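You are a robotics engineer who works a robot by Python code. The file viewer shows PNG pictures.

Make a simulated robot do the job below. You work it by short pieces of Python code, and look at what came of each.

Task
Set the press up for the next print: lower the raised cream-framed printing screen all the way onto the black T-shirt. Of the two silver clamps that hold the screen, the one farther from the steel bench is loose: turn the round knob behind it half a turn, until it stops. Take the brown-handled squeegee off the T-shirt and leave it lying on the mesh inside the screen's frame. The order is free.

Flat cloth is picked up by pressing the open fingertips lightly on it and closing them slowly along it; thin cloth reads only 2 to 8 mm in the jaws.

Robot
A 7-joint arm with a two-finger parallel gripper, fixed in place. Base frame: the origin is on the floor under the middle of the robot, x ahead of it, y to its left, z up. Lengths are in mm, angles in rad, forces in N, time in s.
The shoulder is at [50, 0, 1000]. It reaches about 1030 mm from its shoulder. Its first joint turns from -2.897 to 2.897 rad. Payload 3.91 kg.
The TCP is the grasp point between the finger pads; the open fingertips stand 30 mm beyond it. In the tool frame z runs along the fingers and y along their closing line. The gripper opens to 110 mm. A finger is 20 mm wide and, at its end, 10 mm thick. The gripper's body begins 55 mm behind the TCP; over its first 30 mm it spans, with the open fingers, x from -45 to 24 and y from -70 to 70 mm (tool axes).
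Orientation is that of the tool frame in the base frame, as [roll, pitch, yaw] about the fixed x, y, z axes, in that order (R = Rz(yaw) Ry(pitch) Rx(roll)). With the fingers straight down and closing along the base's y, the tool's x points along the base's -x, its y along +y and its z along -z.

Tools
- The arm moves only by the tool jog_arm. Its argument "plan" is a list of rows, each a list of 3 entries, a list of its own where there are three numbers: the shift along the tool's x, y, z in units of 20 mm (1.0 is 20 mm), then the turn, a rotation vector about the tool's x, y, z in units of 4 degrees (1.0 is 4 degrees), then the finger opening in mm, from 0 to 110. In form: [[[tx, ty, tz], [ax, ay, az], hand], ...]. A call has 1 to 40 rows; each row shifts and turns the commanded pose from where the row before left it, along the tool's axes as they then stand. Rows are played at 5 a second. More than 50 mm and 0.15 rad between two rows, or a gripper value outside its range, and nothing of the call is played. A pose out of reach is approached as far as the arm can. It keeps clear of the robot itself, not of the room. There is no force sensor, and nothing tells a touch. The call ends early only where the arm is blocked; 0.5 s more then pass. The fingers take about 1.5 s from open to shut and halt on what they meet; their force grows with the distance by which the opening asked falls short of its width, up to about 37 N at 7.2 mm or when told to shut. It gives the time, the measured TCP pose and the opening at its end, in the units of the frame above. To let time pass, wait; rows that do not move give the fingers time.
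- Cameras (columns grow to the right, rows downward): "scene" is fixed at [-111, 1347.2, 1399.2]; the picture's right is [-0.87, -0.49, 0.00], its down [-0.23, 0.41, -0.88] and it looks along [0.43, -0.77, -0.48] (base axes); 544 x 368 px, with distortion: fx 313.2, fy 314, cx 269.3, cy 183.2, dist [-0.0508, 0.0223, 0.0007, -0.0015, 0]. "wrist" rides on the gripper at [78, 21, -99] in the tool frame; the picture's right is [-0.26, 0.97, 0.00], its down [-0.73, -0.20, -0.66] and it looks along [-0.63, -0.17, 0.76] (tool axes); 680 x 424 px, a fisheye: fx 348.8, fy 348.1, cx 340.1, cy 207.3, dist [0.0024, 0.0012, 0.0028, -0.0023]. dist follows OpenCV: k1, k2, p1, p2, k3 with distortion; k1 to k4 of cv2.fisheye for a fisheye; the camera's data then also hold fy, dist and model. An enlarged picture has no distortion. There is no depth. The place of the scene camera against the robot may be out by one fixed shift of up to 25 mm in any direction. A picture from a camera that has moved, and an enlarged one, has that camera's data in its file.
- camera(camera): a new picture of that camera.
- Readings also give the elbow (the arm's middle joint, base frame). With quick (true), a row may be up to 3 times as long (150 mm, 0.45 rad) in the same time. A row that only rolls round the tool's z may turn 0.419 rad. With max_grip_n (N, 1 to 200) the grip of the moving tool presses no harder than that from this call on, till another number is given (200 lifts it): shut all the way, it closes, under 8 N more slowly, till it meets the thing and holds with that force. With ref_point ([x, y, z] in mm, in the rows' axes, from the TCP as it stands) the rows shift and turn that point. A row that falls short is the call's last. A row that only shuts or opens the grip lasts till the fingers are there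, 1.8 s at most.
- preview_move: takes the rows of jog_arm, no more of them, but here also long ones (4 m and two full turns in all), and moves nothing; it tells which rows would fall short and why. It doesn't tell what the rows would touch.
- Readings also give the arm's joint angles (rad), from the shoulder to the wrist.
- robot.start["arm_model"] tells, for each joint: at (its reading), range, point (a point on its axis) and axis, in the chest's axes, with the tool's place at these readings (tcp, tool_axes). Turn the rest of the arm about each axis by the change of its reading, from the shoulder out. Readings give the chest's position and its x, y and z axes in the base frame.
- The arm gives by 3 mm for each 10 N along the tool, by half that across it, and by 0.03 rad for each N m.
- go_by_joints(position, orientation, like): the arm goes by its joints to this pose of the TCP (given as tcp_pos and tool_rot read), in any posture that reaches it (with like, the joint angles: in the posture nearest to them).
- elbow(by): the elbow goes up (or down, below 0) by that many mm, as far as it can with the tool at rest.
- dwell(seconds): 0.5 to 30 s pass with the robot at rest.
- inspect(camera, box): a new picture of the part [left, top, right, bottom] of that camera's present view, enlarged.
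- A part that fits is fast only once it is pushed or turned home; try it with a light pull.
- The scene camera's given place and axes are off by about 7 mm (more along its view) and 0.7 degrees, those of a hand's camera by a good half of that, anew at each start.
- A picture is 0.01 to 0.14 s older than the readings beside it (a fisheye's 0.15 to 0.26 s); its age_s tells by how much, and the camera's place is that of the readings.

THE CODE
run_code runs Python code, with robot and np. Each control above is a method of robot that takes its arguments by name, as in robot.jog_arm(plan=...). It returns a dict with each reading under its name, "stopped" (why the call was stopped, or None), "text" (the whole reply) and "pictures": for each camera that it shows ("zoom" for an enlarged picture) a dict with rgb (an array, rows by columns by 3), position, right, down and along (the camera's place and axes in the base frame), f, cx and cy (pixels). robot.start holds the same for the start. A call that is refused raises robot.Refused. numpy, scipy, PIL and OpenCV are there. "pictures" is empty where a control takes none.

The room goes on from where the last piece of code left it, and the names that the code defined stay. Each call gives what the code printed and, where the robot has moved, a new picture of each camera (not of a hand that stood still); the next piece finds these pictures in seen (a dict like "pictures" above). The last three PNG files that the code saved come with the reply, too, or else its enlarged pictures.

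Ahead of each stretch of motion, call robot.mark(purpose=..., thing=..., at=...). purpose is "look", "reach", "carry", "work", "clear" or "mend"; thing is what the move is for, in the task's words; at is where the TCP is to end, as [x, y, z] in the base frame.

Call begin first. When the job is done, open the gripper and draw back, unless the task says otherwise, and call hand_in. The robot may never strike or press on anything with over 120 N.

Request:
begin()

```text
The code runs in /workdir/runs/start0.
time: 0.0
tcp_pos: [186.1, 384.4, 1239.0]
tool_rot: [-3.141, 0.002, 3.141]
width: 110.0
joint angles: [-1.22, -0.079, 0.009, 1.693, 0.0, 1.527, 1.227]
elbow: [52.1, 7.9, 1423.9]
chest position: [0.1, 0.1, 1000.2]
chest axes: [[1.0, -0.0002, 0.0], [0.0002, 1.0, -0.0001], [0.0, 0.0001, 1.0]]
at 0 s; pictures: scene, wrist
```

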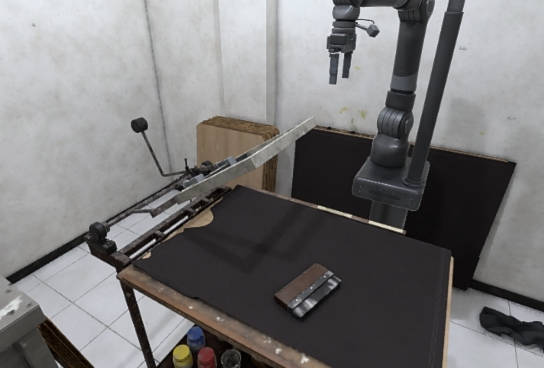

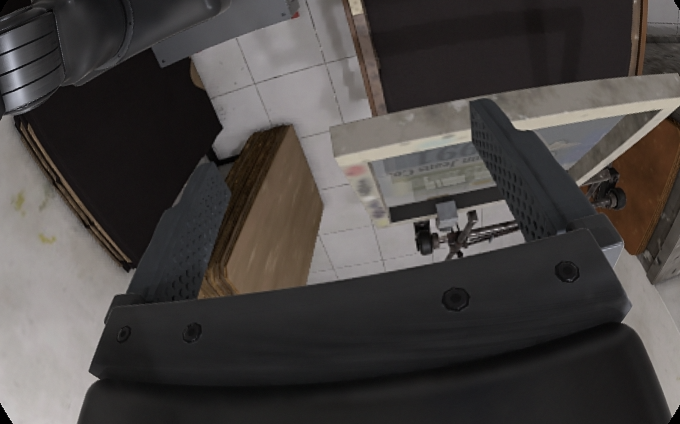

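```python
import json
from PIL import Image
print({k:(v if k!='pictures' else None) for k,v in robot.start.items()})
for c,p in robot.start['pictures'].items():
    print(c,{k:v for k,v in p.items() if k!='rgb'})
r=robot.inspect(camera='scene',box=[70,100,330,290])
Image.fromarray(r['pictures']['zoom']['rgb']).save('z1.png')
print({k:v for k,v in r['pictures']['zoom'].items() if k!='rgb'}, r['pictures']['zoom']['rgb'].shape)
print(r['text'])
```

```text
{'stopped': None, 'text': 'time: 0.0\ntcp_pos: [186.1, 384.4, 1239.0]\ntool_rot: [-3.141, 0.002, 3.141]\nwidth: 110.0\njoint angles: [-1.22, -0.079, 0.009, 1.693, 0.0, 1.527, 1.227]\nelbow: [52.1, 7.9, 1423.9]\nchest position: [0.1, 0.1, 1000.2]\nchest axes: [[1.0, -0.0002, 0.0], [0.0002, 1.0, -0.0001], [0.0, 0.0001, 1.0]]', 'time': 0.0, 'tcp_pos': [186.1, 384.4, 1239.0], 'tool_rot': [-3.141, 0.002, 3.141], 'width': 110.0, 'joint angles': [-1.22, -0.079, 0.009, 1.693, 0.0, 1.527, 1.227], 'elbow': [52.1, 7.9, 1423.9], 'chest position': [0.1, 0.1, 1000.2], 'chest axes': [[1.0, -0.0002, 0.0], [0.0002, 1.0, -0.0001], [0.0, 0.0001, 1.0]], 'pictures': None, 'arm_model': {'at': [-1.21946, -0.07854, 0.00803, 1.6921, 0.00052, 1.52786, 1.22784], 'range': [[-2.86234, 2.86234], [-1.46608, 2.05949], [-2.56563, 2.56563], [0.03491, 2.56563], [-2.86234, 2.86234], [-2.00713, 2.00713], [-3.00197, 3.00197]], 'point': [[50.0, 0.0, -179.8], [50.0, -0.1, 0.2], [46.6, -9.3, 125.8], [51.9, 6.1, 422.0], [95.5, 128.2, 456.1], [187.0, 384.1, 444.5], [187.0, 384.1, 374.5]], 'axis': [[0.0, 0.0001, -1.0], [-0.9389, 0.3441, 0.0], [-0.027, -0.0737, 0.9969], [-0.9416, 0.3366, -0.0006], [0.3363, 0.9408, -0.0427], [-0.9416, 0.3366, 0.0], [0.0001, 0.0001, -1.0]], 'slides': [False, False, False, False, False, False, False], 'tcp': [187.0, 384.1, 239.5], 'tool_axes':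 [[-1.0, 0.0003, -0.0001], [0.0003, 1.0, 0.0001], [0.0001, 0.0001, -1.0]]}}
scene {'position': array([-111. , 1347.2, 1399.2]), 'right': array([-0.8699, -0.4933,  0.    ]), 'down': array([-0.2343,  0.4132, -0.88  ]), 'along': array([ 0.4341, -0.7654, -0.4751]), 'f': 313.2, 'cx': 269.3, 'cy': 183.2, 'fy': 314.0, 'dist': array([-0.0508,  0.0223,  0.0007, -0.0015,  0.    ]), 'model': 'radial', 'age_s': 0.097}
wrist {'position': array([ 109.9,  405.1, 1337.4]), 'right': array([ 2.585e-01,  9.660e-01, -5.000e-04]), 'down': array([ 0.7302, -0.195 ,  0.6548]), 'along': array([ 0.6325, -0.1697, -0.7558]), 'f': 348.8, 'cx': 340.1, 'cy': 207.3, 'fy': 348.1, 'dist': array([ 0.0024,  0.0012,  0.0028, -0.0023]), 'model': 'fisheye', 'age_s': 0.234}
{'position': array([-111. , 1347.2, 1399.2]), 'right': array([-0.8699, -0.4933,  0.    ]), 'down': array([-0.2343,  0.4132, -0.88  ]), 'along': array([ 0.4341, -0.7654, -0.4751]), 'f': 602.3, 'cx': 408.1, 'cy': 162.7, 'age_s': 0.097} (371, 544, 3)
1.92 times; it has an f, cx and cy of its own
at 0 s; pictures: z1.png
```

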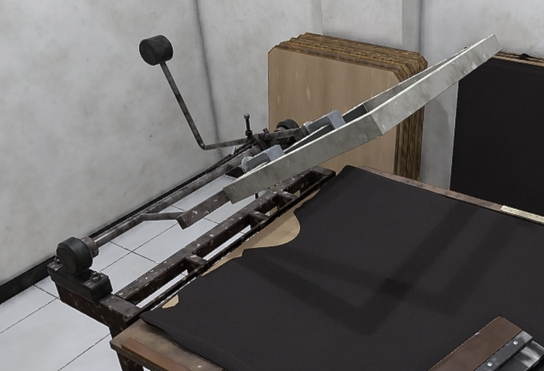

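```python
Z={}
def zoom(cam,box,name,scale=2):
    r=robot.inspect(camera=cam,box=box)
    p=r['pictures']['zoom']
    Z[name]=p
    im=Image.fromarray(p['rgb'])
    im=im.resize((im.width*scale,im.height*scale),Image.LANCZOS)
    im.save(name+'.png')
    print(name,{k:v for k,v in p.items() if k!='rgb'},p['rgb'].shape)
    return p
zoom('scene',[160,135,260,205],'s_cl')
zoom('scene',[260,255,355,325],'s_sq')
zoom('wrist',[380,170,520,270],'w_cl')
```

```text
s_cl {'position': array([-111. , 1347.2, 1399.2]), 'right': array([-0.8699, -0.4933,  0.    ]), 'down': array([-0.2343,  0.4132, -0.88  ]), 'along': array([ 0.4341, -0.7654, -0.4751]), 'f': 1655.2, 'cx': 586.8, 'cy': 255.8, 'age_s': 0.097} (371, 544, 3)
s_sq {'position': array([-111. , 1347.2, 1399.2]), 'right': array([-0.8699, -0.4933,  0.    ]), 'down': array([-0.2343,  0.4132, -0.88  ]), 'along': array([ 0.4341, -0.7654, -0.4751]), 'f': 1626.0, 'cx': 70.1, 'cy': -372.6, 'age_s': 0.097} (371, 544, 3)
w_cl {'position': array([ 109.9,  405.1, 1337.4]), 'right': array([ 2.585e-01,  9.660e-01, -5.000e-04]), 'down': array([ 0.7302, -0.195 ,  0.6548]), 'along': array([ 0.6325, -0.1697, -0.7558]), 'f': 1483.5, 'cx': -170.5, 'cy': 279.2, 'age_s': 0.234} (680, 680, 3)
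at 0 s; pictures: s_cl.png, s_sq.png, w_cl.png
```

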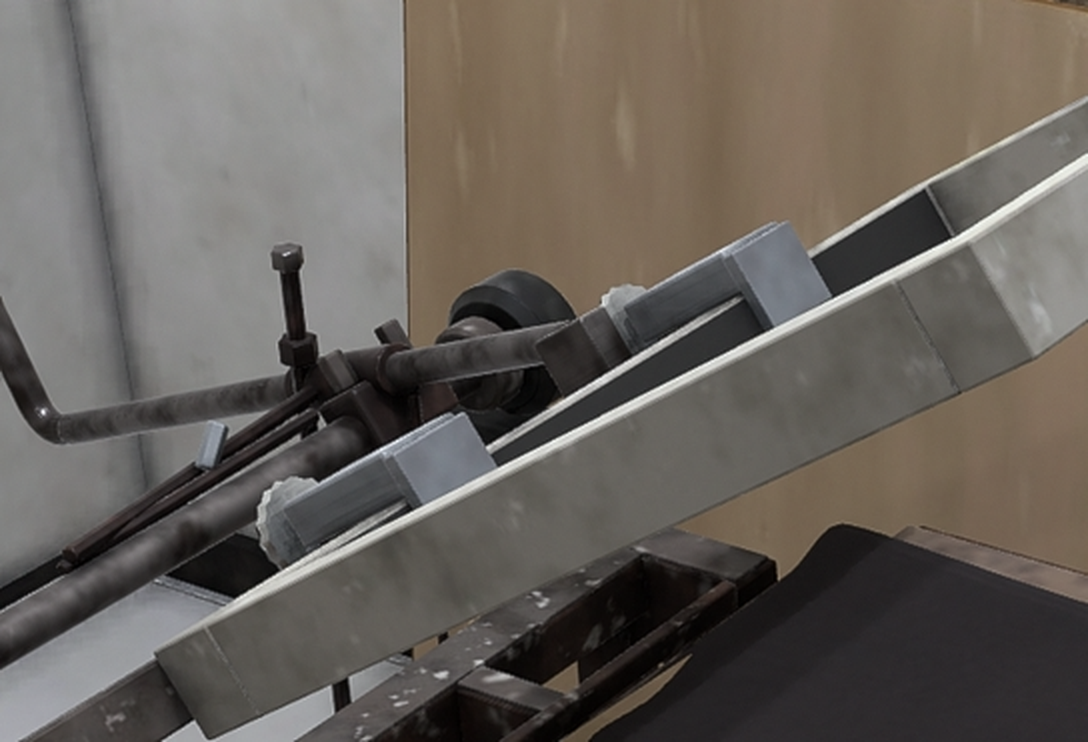

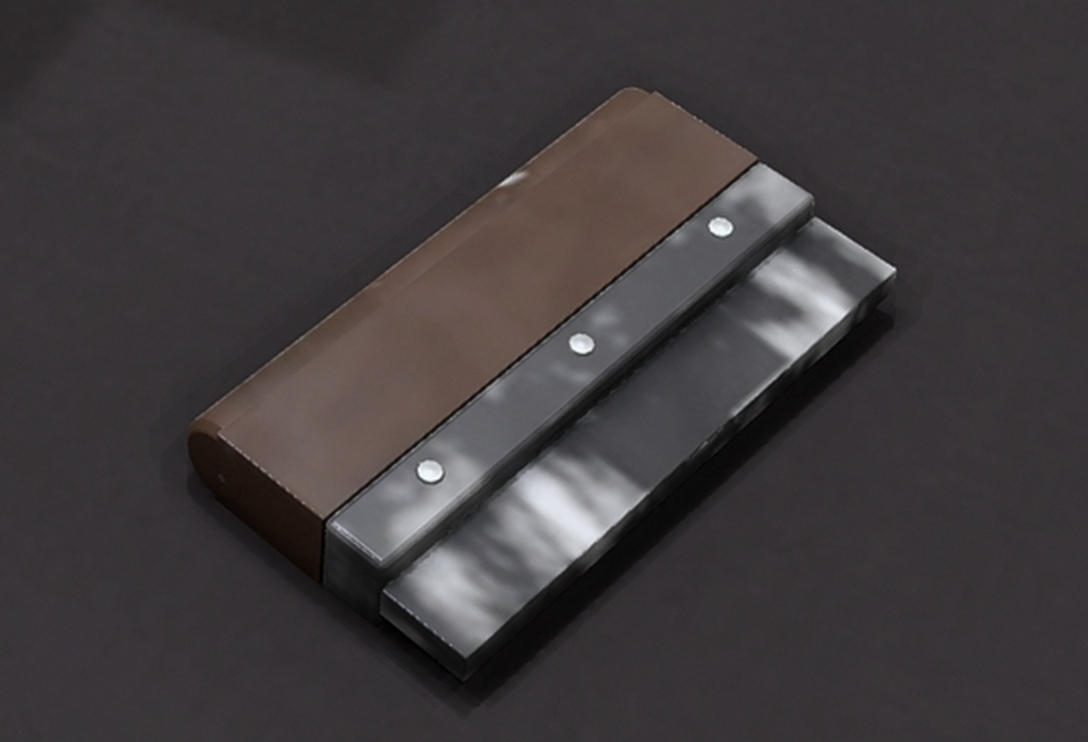

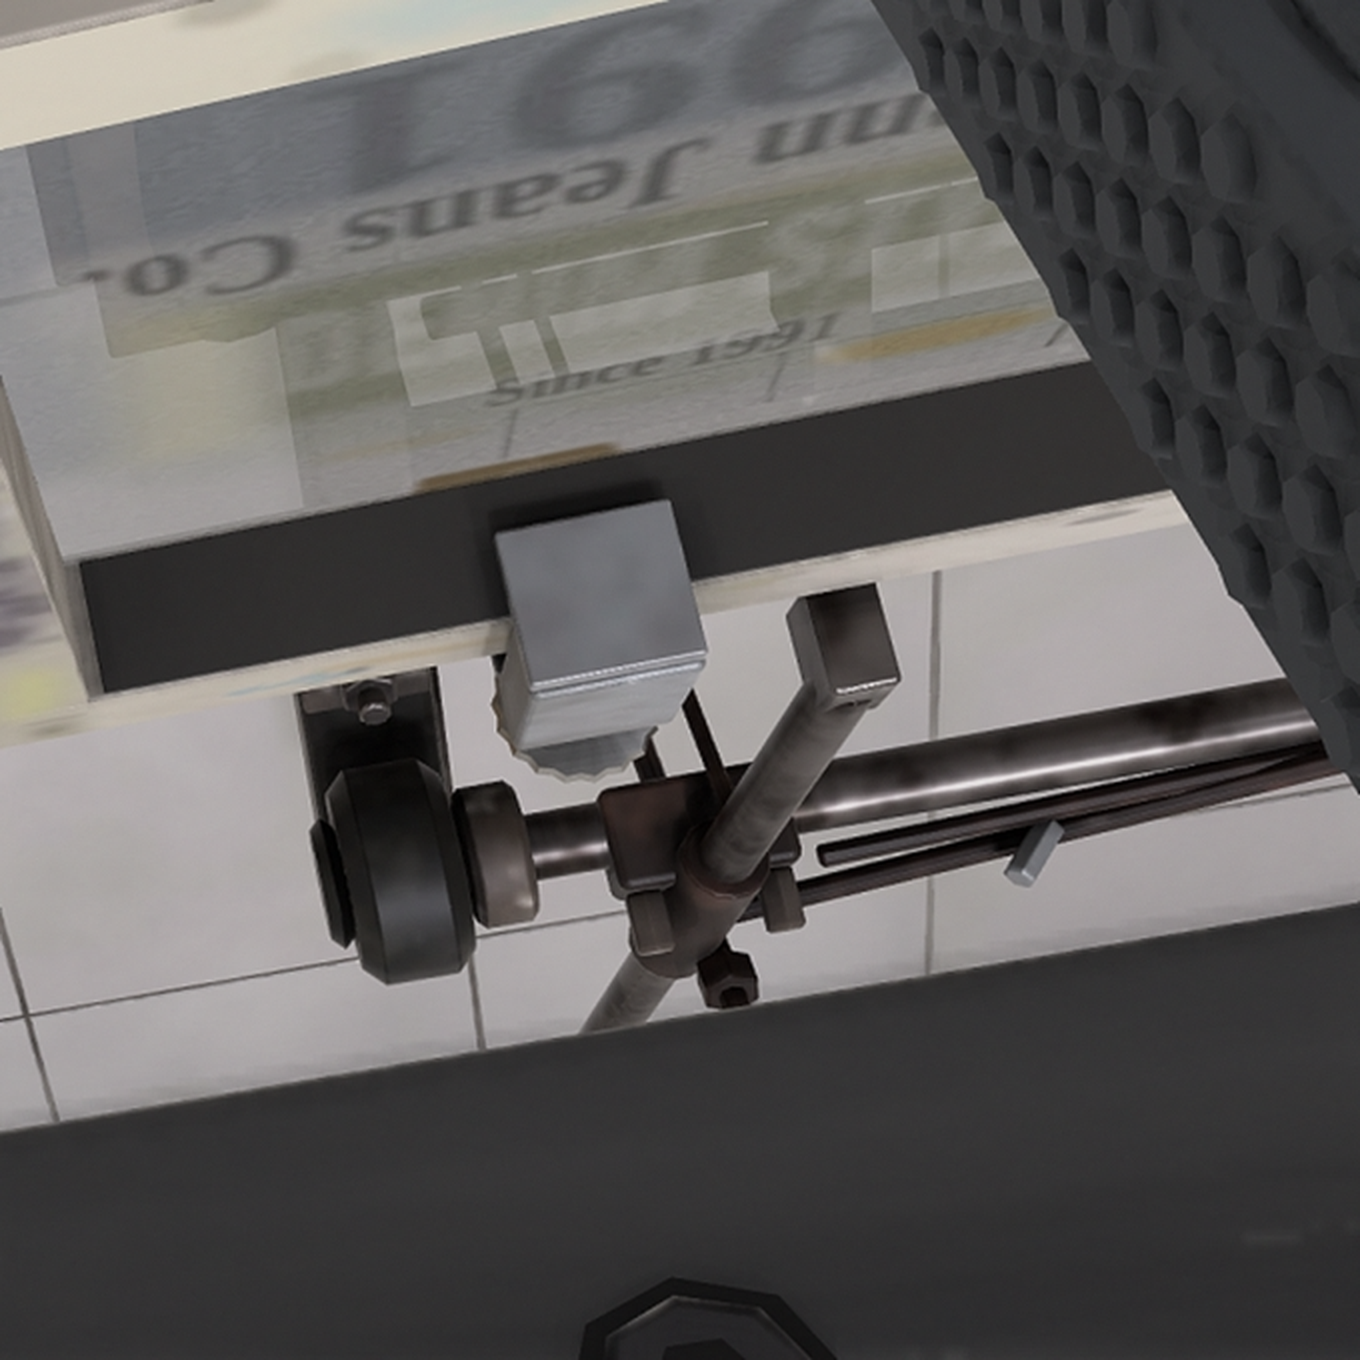

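```python
zoom('scene',[235,105,325,175],'s_fr')
zoom('wrist',[310,90,430,230],'w_fr')
zoom('wrist',[540,50,680,240],'w_fr2')
```

```text
s_fr {'position': array([-111. , 1347.2, 1399.2]), 'right': array([-0.8699, -0.4933,  0.    ]), 'down': array([-0.2343,  0.4132, -0.88  ]), 'along': array([ 0.4341, -0.7654, -0.4751]), 'f': 1653.2, 'cx': 214.5, 'cy': 414.2, 'age_s': 0.097} (371, 544, 3)
w_fr {'position': array([ 109.9,  405.1, 1337.4]), 'right': array([ 2.585e-01,  9.660e-01, -5.000e-04]), 'down': array([ 0.7302, -0.195 ,  0.6548]), 'along': array([ 0.6325, -0.1697, -0.7558]), 'f': 1600.5, 'cx': 192.2, 'cy': 573.3, 'age_s': 0.234} (680, 680, 3)
w_fr2 {'position': array([ 109.9,  405.1, 1337.4]), 'right': array([ 2.585e-01,  9.660e-01, -5.000e-04]), 'down': array([ 0.7302, -0.195 ,  0.6548]), 'along': array([ 0.6325, -0.1697, -0.7558]), 'f': 674.7, 'cx': -436.3, 'cy': 550.9, 'age_s': 0.234} (680, 680, 3)
at 0 s; pictures: s_fr.png, w_fr.png, w_fr2.png
```

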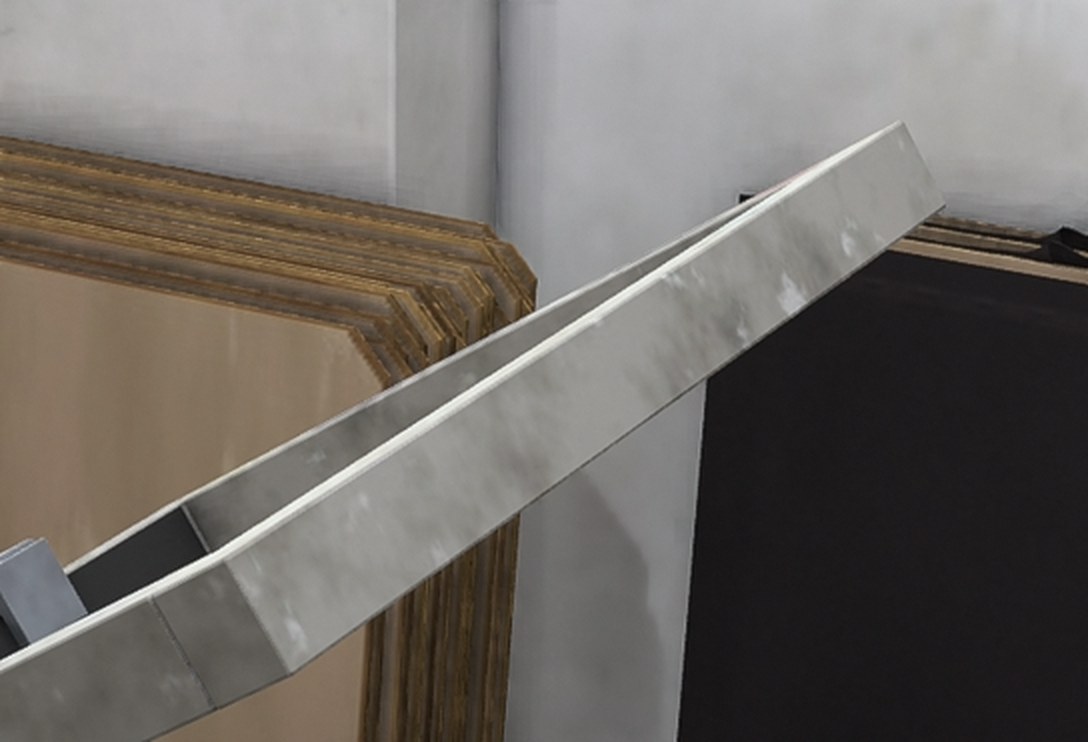

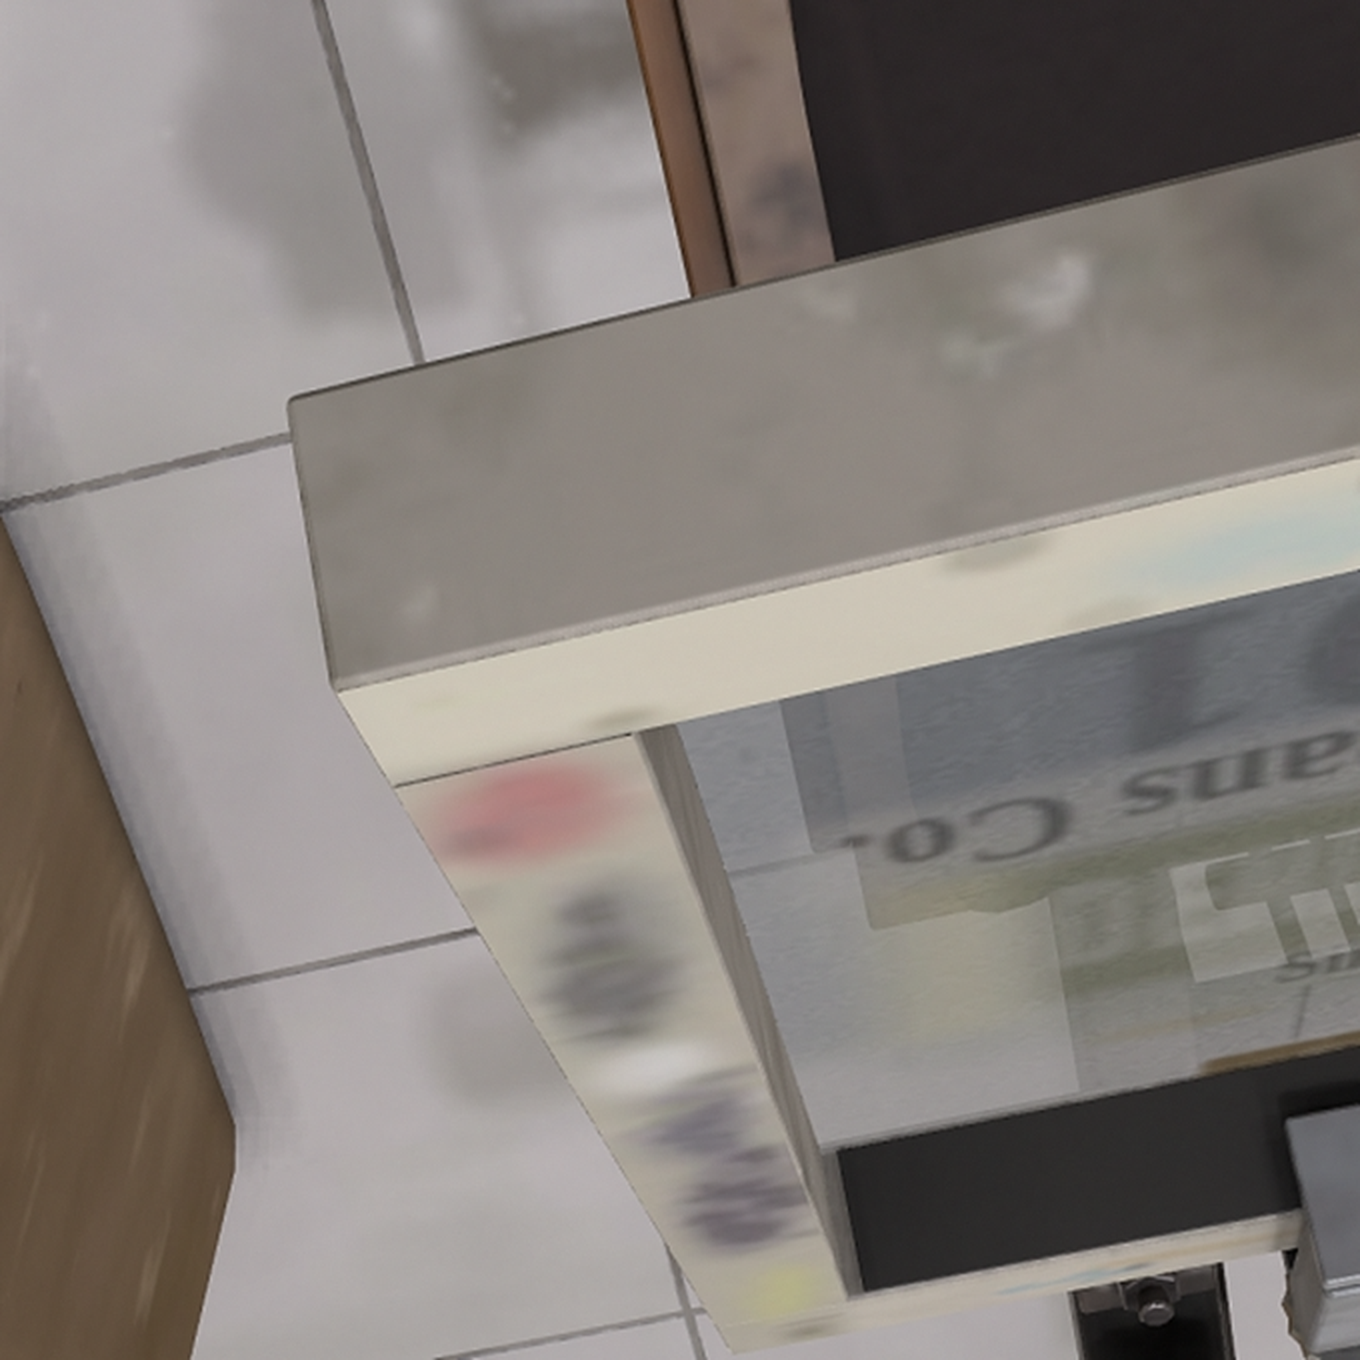

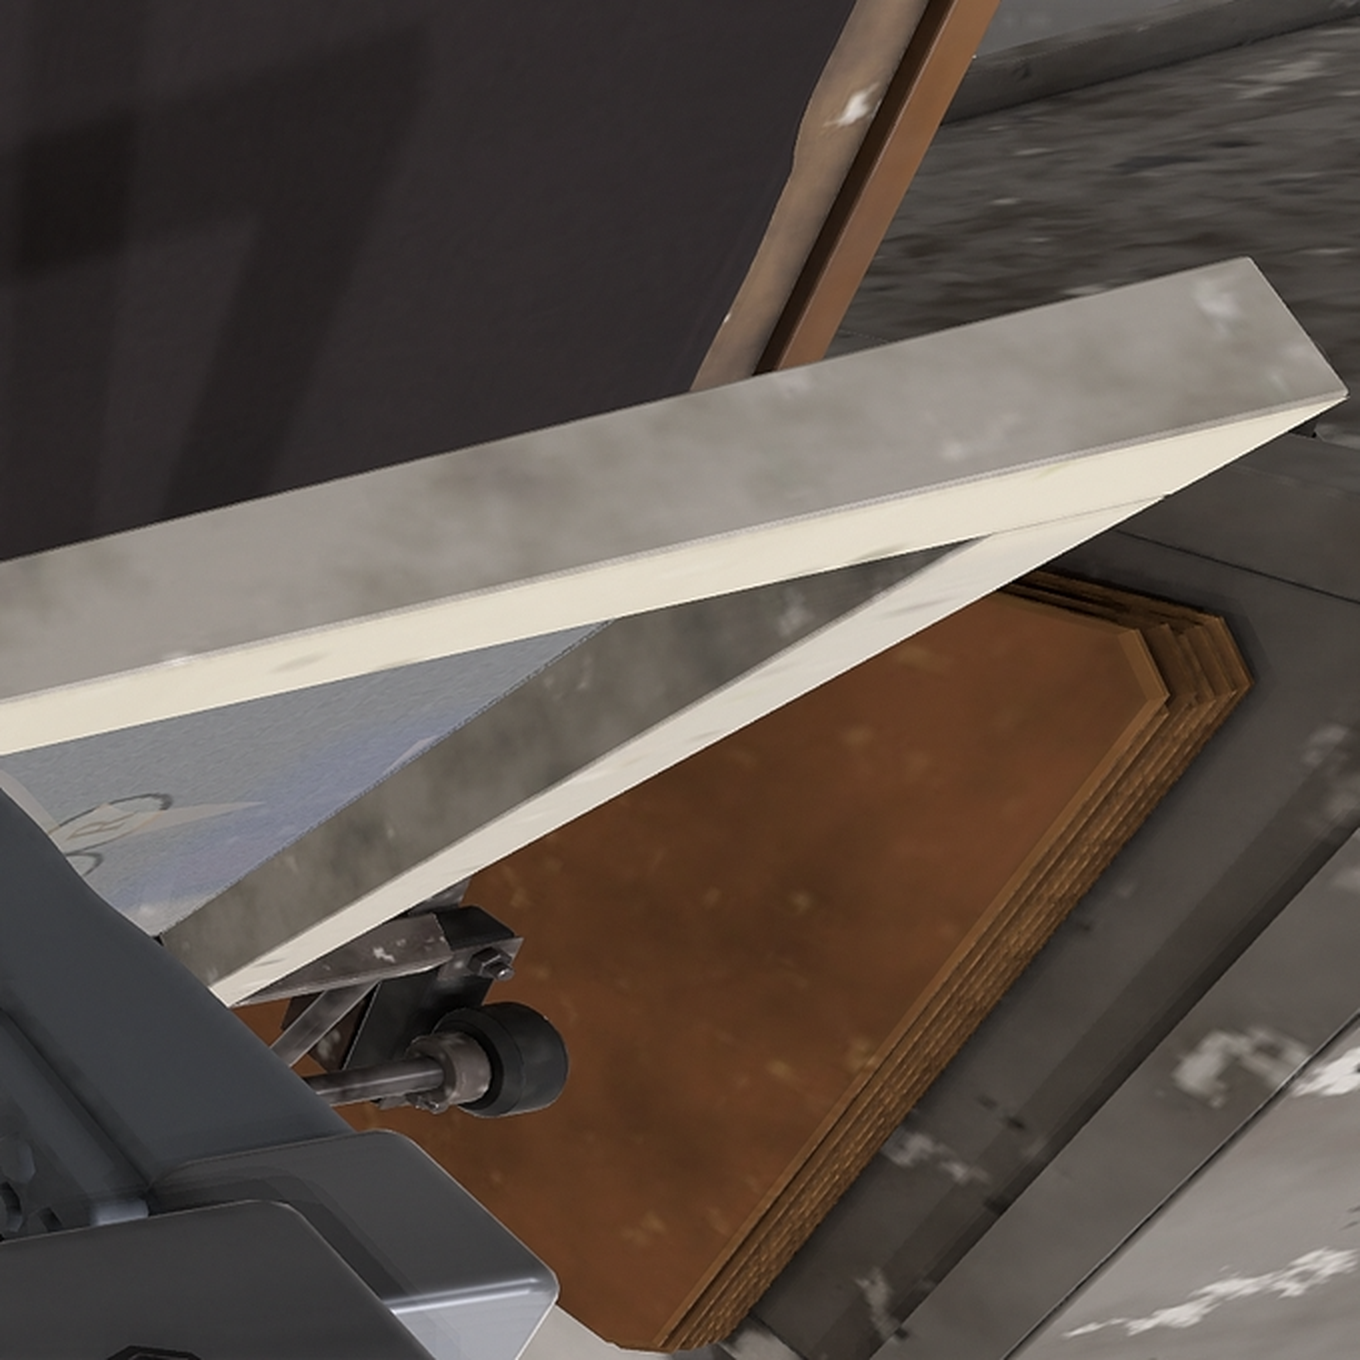

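```python
Image.fromarray(robot.start['pictures']['scene']['rgb']).resize((1632,1104),Image.LANCZOS).save('scene0.png')
Image.fromarray(robot.start['pictures']['wrist']['rgb']).resize((1700,1060),Image.LANCZOS).save('wrist0.png')
zoom('scene',[0,190,200,368],'s_bench')
```

```text
s_bench {'position': array([-111. , 1347.2, 1399.2]), 'right': array([-0.8699, -0.4933,  0.    ]), 'down': array([-0.2343,  0.4132, -0.88  ]), 'along': array([ 0.4341, -0.7654, -0.4751]), 'f': 638.2, 'cx': 583.4, 'cy': -13.9, 'age_s': 0.097} (371, 544, 3)
at 0 s; pictures: scene0.png, wrist0.png, s_bench.png
```

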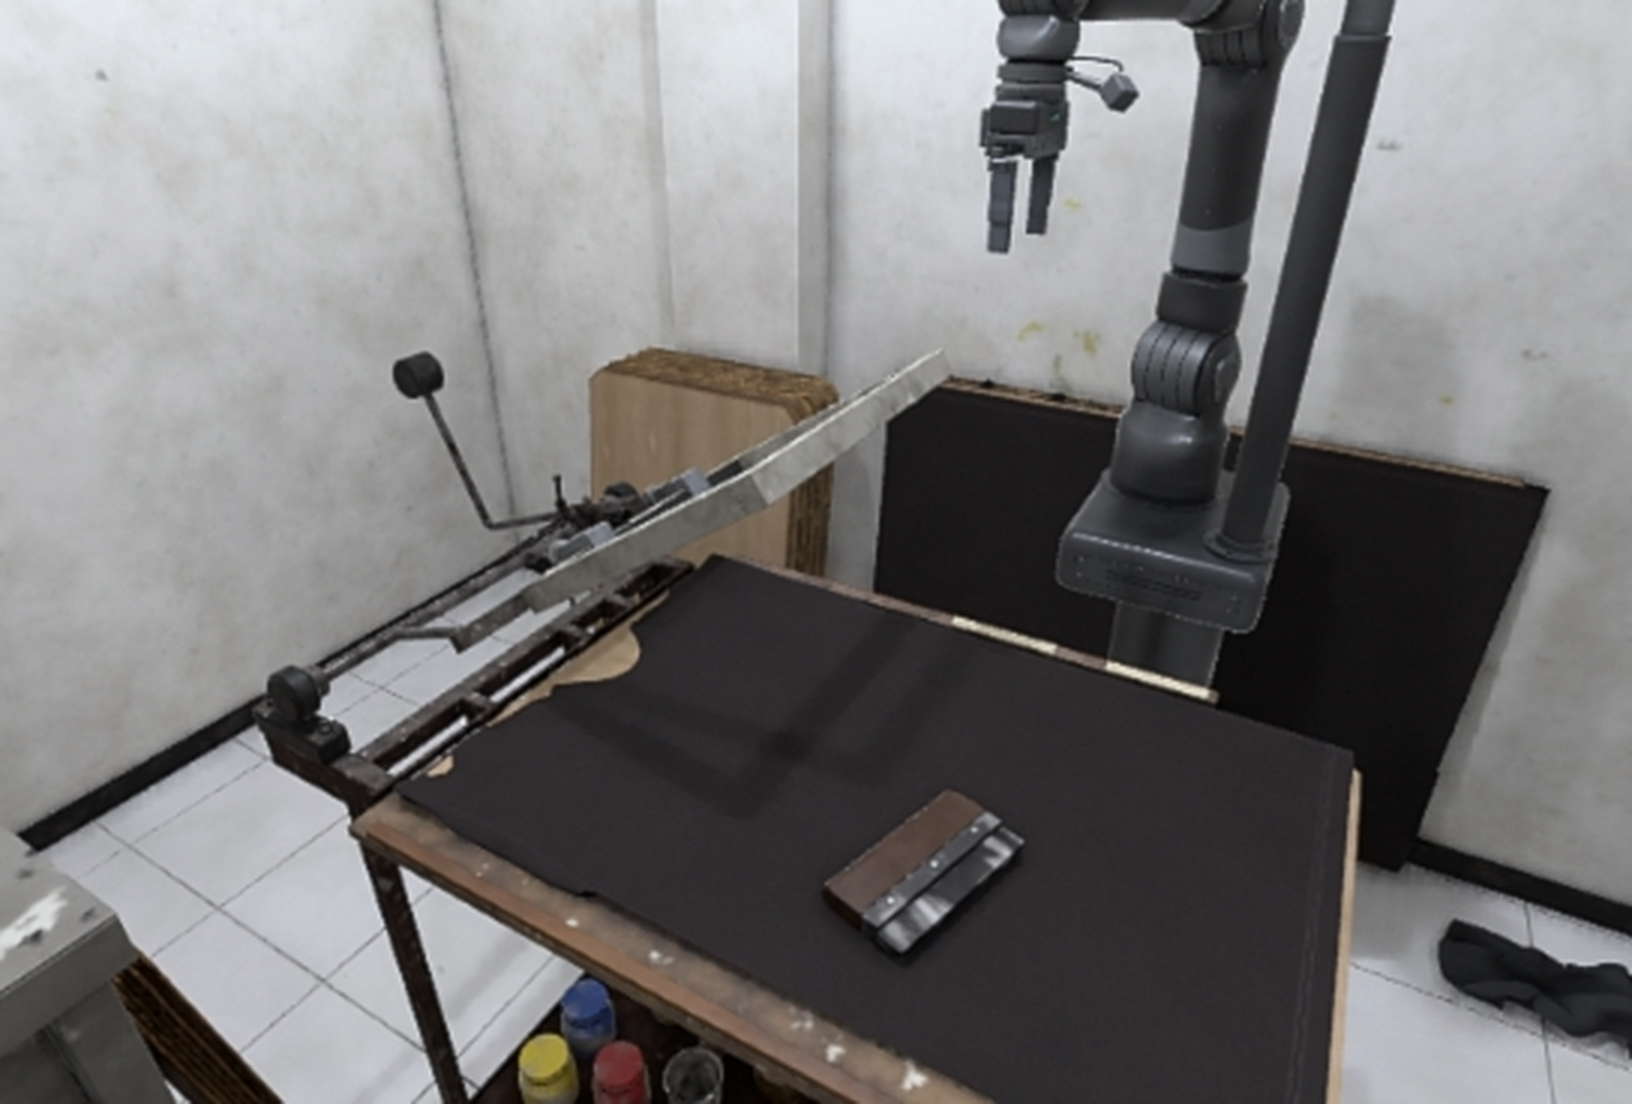

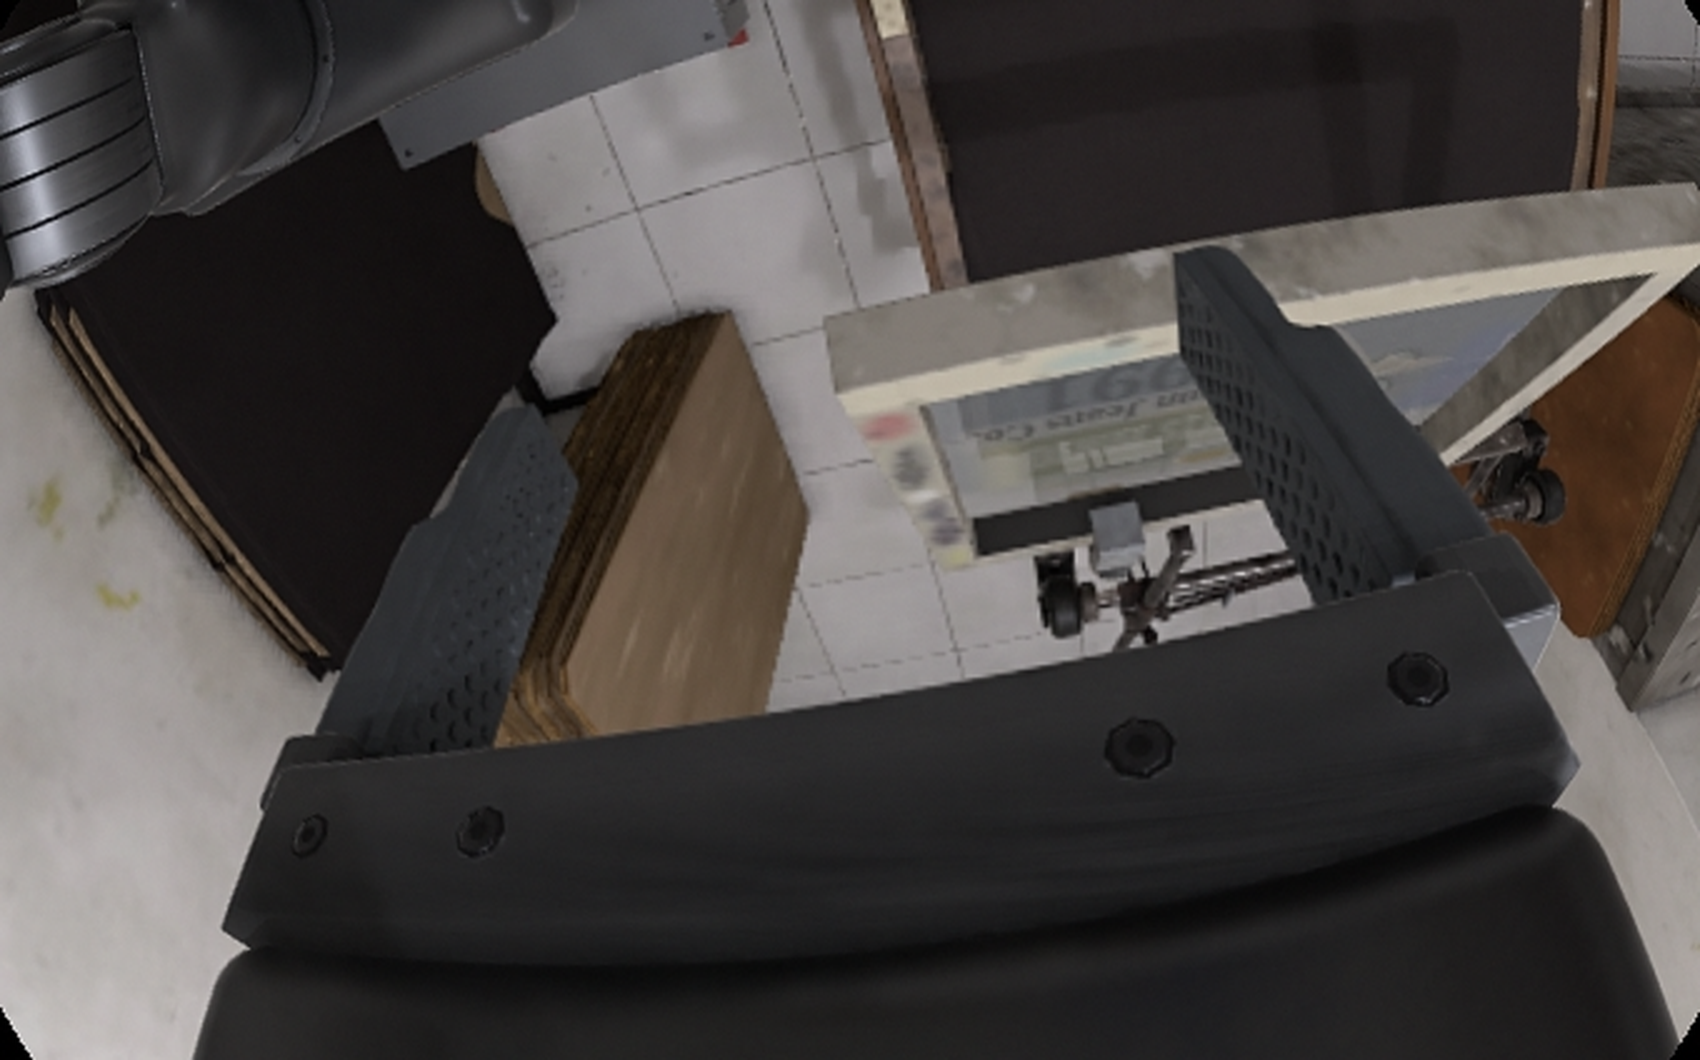

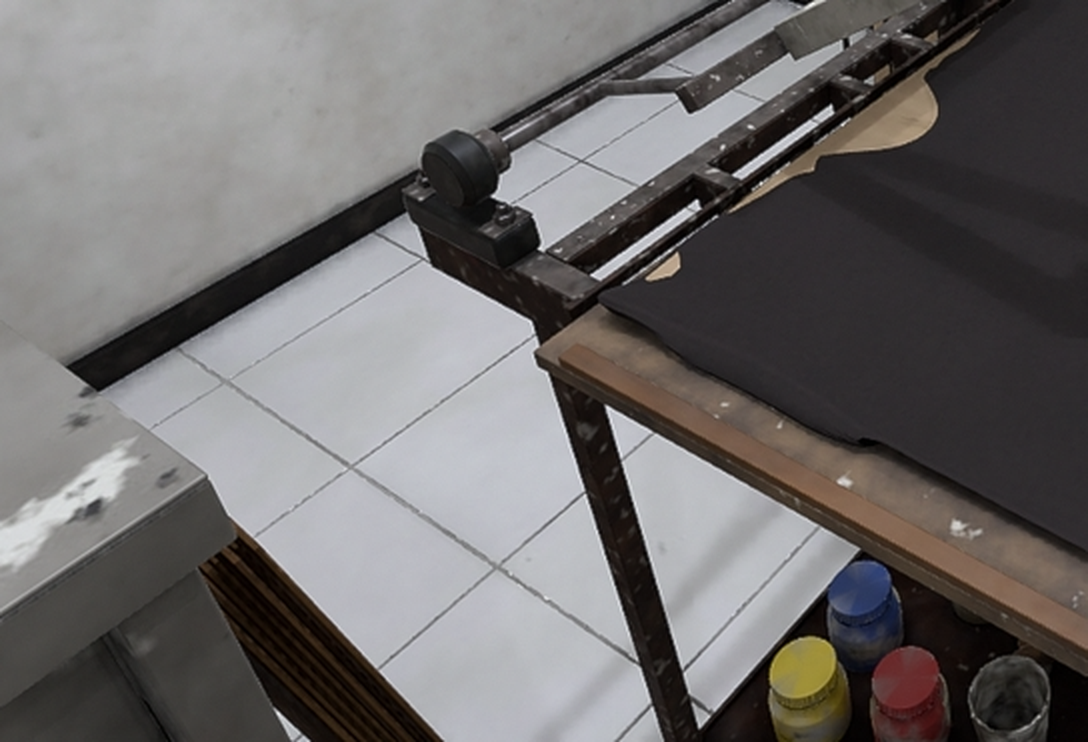

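```python
import cv2
from scipy.spatial.transform import Rotation as Rot
np.set_printoptions(precision=1,suppress=True)
def ray(p,u,v,s=2):
    # u,v in displayed (scaled) px
    u=(u+0.5)/s-0.5; v=(v+0.5)/s-0.5
    if 'dist' in p and p.get('dist') is not None:
        K=np.array([[p['f'],0,p['cx']],[0,p['fy'],p['cy']],[0,0,1]])
        pts=np.array([[[u,v]]],float)
        if p['model']=='fisheye': x,y=cv2.fisheye.undistortPoints(pts,K,np.array(p['dist']))[0,0]
        else: x,y=cv2.undistortPoints(pts,K,np.array(p['dist']))[0,0]
    else:
        x=(u-p['cx'])/p['f']; y=(v-p['cy'])/p['f']
    d=x*np.array(p['right'])+y*np.array(p['down'])+np.array(p['along'])
    return np.array(p['position'],float),d/np.linalg.norm(d)
def tri(*rays):
    A=np.zeros((3,3));b=np.zeros(3)
    for o,d in rays:
        M=np.eye(3)-np.outer(d,d);A+=M;b+=M@o
    X=np.linalg.solve(A,b)
    return X,[round(float(np.linalg.norm(np.cross(X-o,d))),1) for o,d in rays]
def onz(r,z):
    o,d=r; return o+d*(z-o[2])/d[2]
def proj(p,X,s=2):
    X=np.atleast_2d(X)-p['position']
    c=np.stack([X@p['right'],X@p['down'],X@p['along']],1)
    if p.get('dist') is not None:
        K=np.array([[p['f'],0,p['cx']],[0,p['fy'],p['cy']],[0,0,1]])
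        if p['model']=='fisheye': uv=cv2.fisheye.projectPoints(c[None].astype(float),np.zeros(3),np.zeros(3),K,np.array(p['dist']))[0][0]
        else: uv=cv2.projectPoints(c.astype(float),np.zeros(3),np.zeros(3),K,np.array(p['dist']))[0][:,0]
    else:
        uv=np.stack([p['f']*c[:,0]/c[:,2]+p['cx'],p['f']*c[:,1]/c[:,2]+p['cy']],1)
    return (uv+0.5)*s-0.5
S0=robot.start['pictures']['scene'];W0=robot.start['pictures']['wrist']
pairs={'FRtop':(('s_fr',901,122),('w_fr',338,690)),
'FRbot':(('s_fr',945,205),('w_fr',289,402)),
'FLtop':(('s_fr',226,560),('w_fr2',1347,397)),
'FLbot':(('s_fr',290,673),('w_fr2',1250,258)),
'BRin':(('s_fr',183,505),('w_cl',105,693)),
'clampR':(('s_cl',785,222),('w_cl',533,685)),
'clampL':(('s_cl',735,255),('w_cl',706,652)),
'bolt':(('s_cl',286,250),('w_cl',733,992)),
'silver':(('s_cl',215,425),('w_cl',1020,880)),
'BLtop':(('s_cl',155,655),('w_fr2',232,1006)),
'barend':(('s_bench',692,112),('w_fr2',440,915)),
'barend2':(('s_bench',677,93),('w_fr2',450,955)),
'nut':(('s_bench',507,210),('w_fr2',506,970)),
'bearL':(('s_bench',460,165),('w_fr2',520,1060)),
'bearR':(('s_cl',510,335),('w_cl',400,870)),
}
for k,(a,b) in pairs.items():
    print(k,*tri(ray(Z[a[0]],*a[1:]),ray(Z[b[0]],*b[1:])))
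```

```text
FRtop [ 268.7  360.2 1090.3] [5.4, 5.4]
FRbot [ 251.6  359.9 1065.8] [5.2, 5.2]
FLtop [ 271.5  758.9 1086.6] [6.4, 6.4]
FLbot [ 254.4  758.6 1061.9] [6.5, 6.5]
BRin [535.4 386.1 908.8] [7.2, 7.2]
clampR [541.7 467.5 923.3] [7.9, 7.9]
clampL [540.2 500.  923.7] [7.3, 7.3]
bolt [726.4 517.8 877.8] [23.2, 23.2]
silver [712.9 587.6 851. ] [8.8, 8.8]
BLtop [560.8 763.3 891.3] [7.8, 7.8]
barend [555.3 853.5 868.4] [9.0, 9.0]
barend2 [567.6 853.5 880.4] [9.2, 9.2]
nut [652.  950.2 809.4] [8.0, 8.0]
bearL [690.3 952.5 835.2] [9.3, 9.3]
bearR [695.3 444.5 831.1] [10.4, 10.4]
at 0 s; pictures: none, as the robot has not moved
```

```python
zoom('scene',[310,10,400,90],'s_gr')
def tool_R(rot): return Rot.from_euler('xyz',rot).as_matrix()
P0=np.array(robot.start['tcp_pos']);R0=tool_R(robot.start['tool_rot'])
tips=[]
for y in (55,65,-55,-65):
    for x in (-10,10):
        X=P0+R0@np.array([x,y,30]);tips.append(X)
        print(x,y,proj(Z['s_gr'],X),proj(W0,X,2.5))
zoom('wrist',[440,80,560,200],'w_f1')
zoom('wrist',[150,140,270,260],'w_f2')
for X in tips: print(proj(Z['w_f1'],X),proj(Z['w_f2'],X))
```

```text
s_gr {'position': array([-111. , 1347.2, 1399.2]), 'right': array([-0.9, -0.5,  0. ]), 'down': array([-0.2,  0.4, -0.9]), 'along': array([ 0.4, -0.8, -0.5]), 'f': 1397.2, 'cx': -118.3, 'cy': 788.5, 'age_s': 0.097} (371, 544, 3)
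-10 55 [[313.3 726.6]] [[1164.8  362.3]]
10 55 [[372. 733.]] [[1157.2  261.6]]
-10 65 [[302.8 732.2]] [[1217.   352.4]]
10 65 [[361.8 738.7]] [[1213.1  251.9]]
-10 -55 [[418.6 671.2]] [[589.7 486.6]]
10 -55 [[473.2 676.6]] [[544.6 404.5]]
-10 -65 [[427.3 666.6]] [[546.5 497.1]]
10 -65 [[481.6 671.9]] [[500.1 417.6]]
w_f1 {'position': array([ 109.9,  405.1, 1337.4]), 'right': array([ 0.3,  1. , -0. ]), 'down': array([ 0.7, -0.2,  0.7]), 'along': array([ 0.6, -0.2, -0.8]), 'f': 1429.1, 'cx': -420.9, 'cy': 674.4, 'age_s': 0.234} (680, 680, 3)
w_f2 {'position': array([ 109.9,  405.1, 1337.4]), 'right': array([ 0.3,  1. , -0. ]), 'down': array([ 0.7, -0.2,  0.7]), 'along': array([ 0.6, -0.2, -0.8]), 'f': 1656.2, 'cx': 1017.2, 'cy': 379.8, 'age_s': 0.234} (680, 680, 3)
[[246.2 805.2]] [[3295.2  129.6]]
[[238.6 439.7]] [[3286.4 -294.1]]
[[450.5 760.2]] [[3532.    77.4]]
[[462.4 385.6]] [[3545.8 -356.7]]
[[-1724.4  1239.5]] [[1011.4  632.9]]
[[-1895.    954.9]] [[813.7 303. ]]
[[-1881.7  1274.2]] [[829.1 673.1]]
[[-2063.4   995.5]] [[618.6 350.1]]
at 0 s; pictures: s_gr.png, w_f1.png, w_f2.png
```

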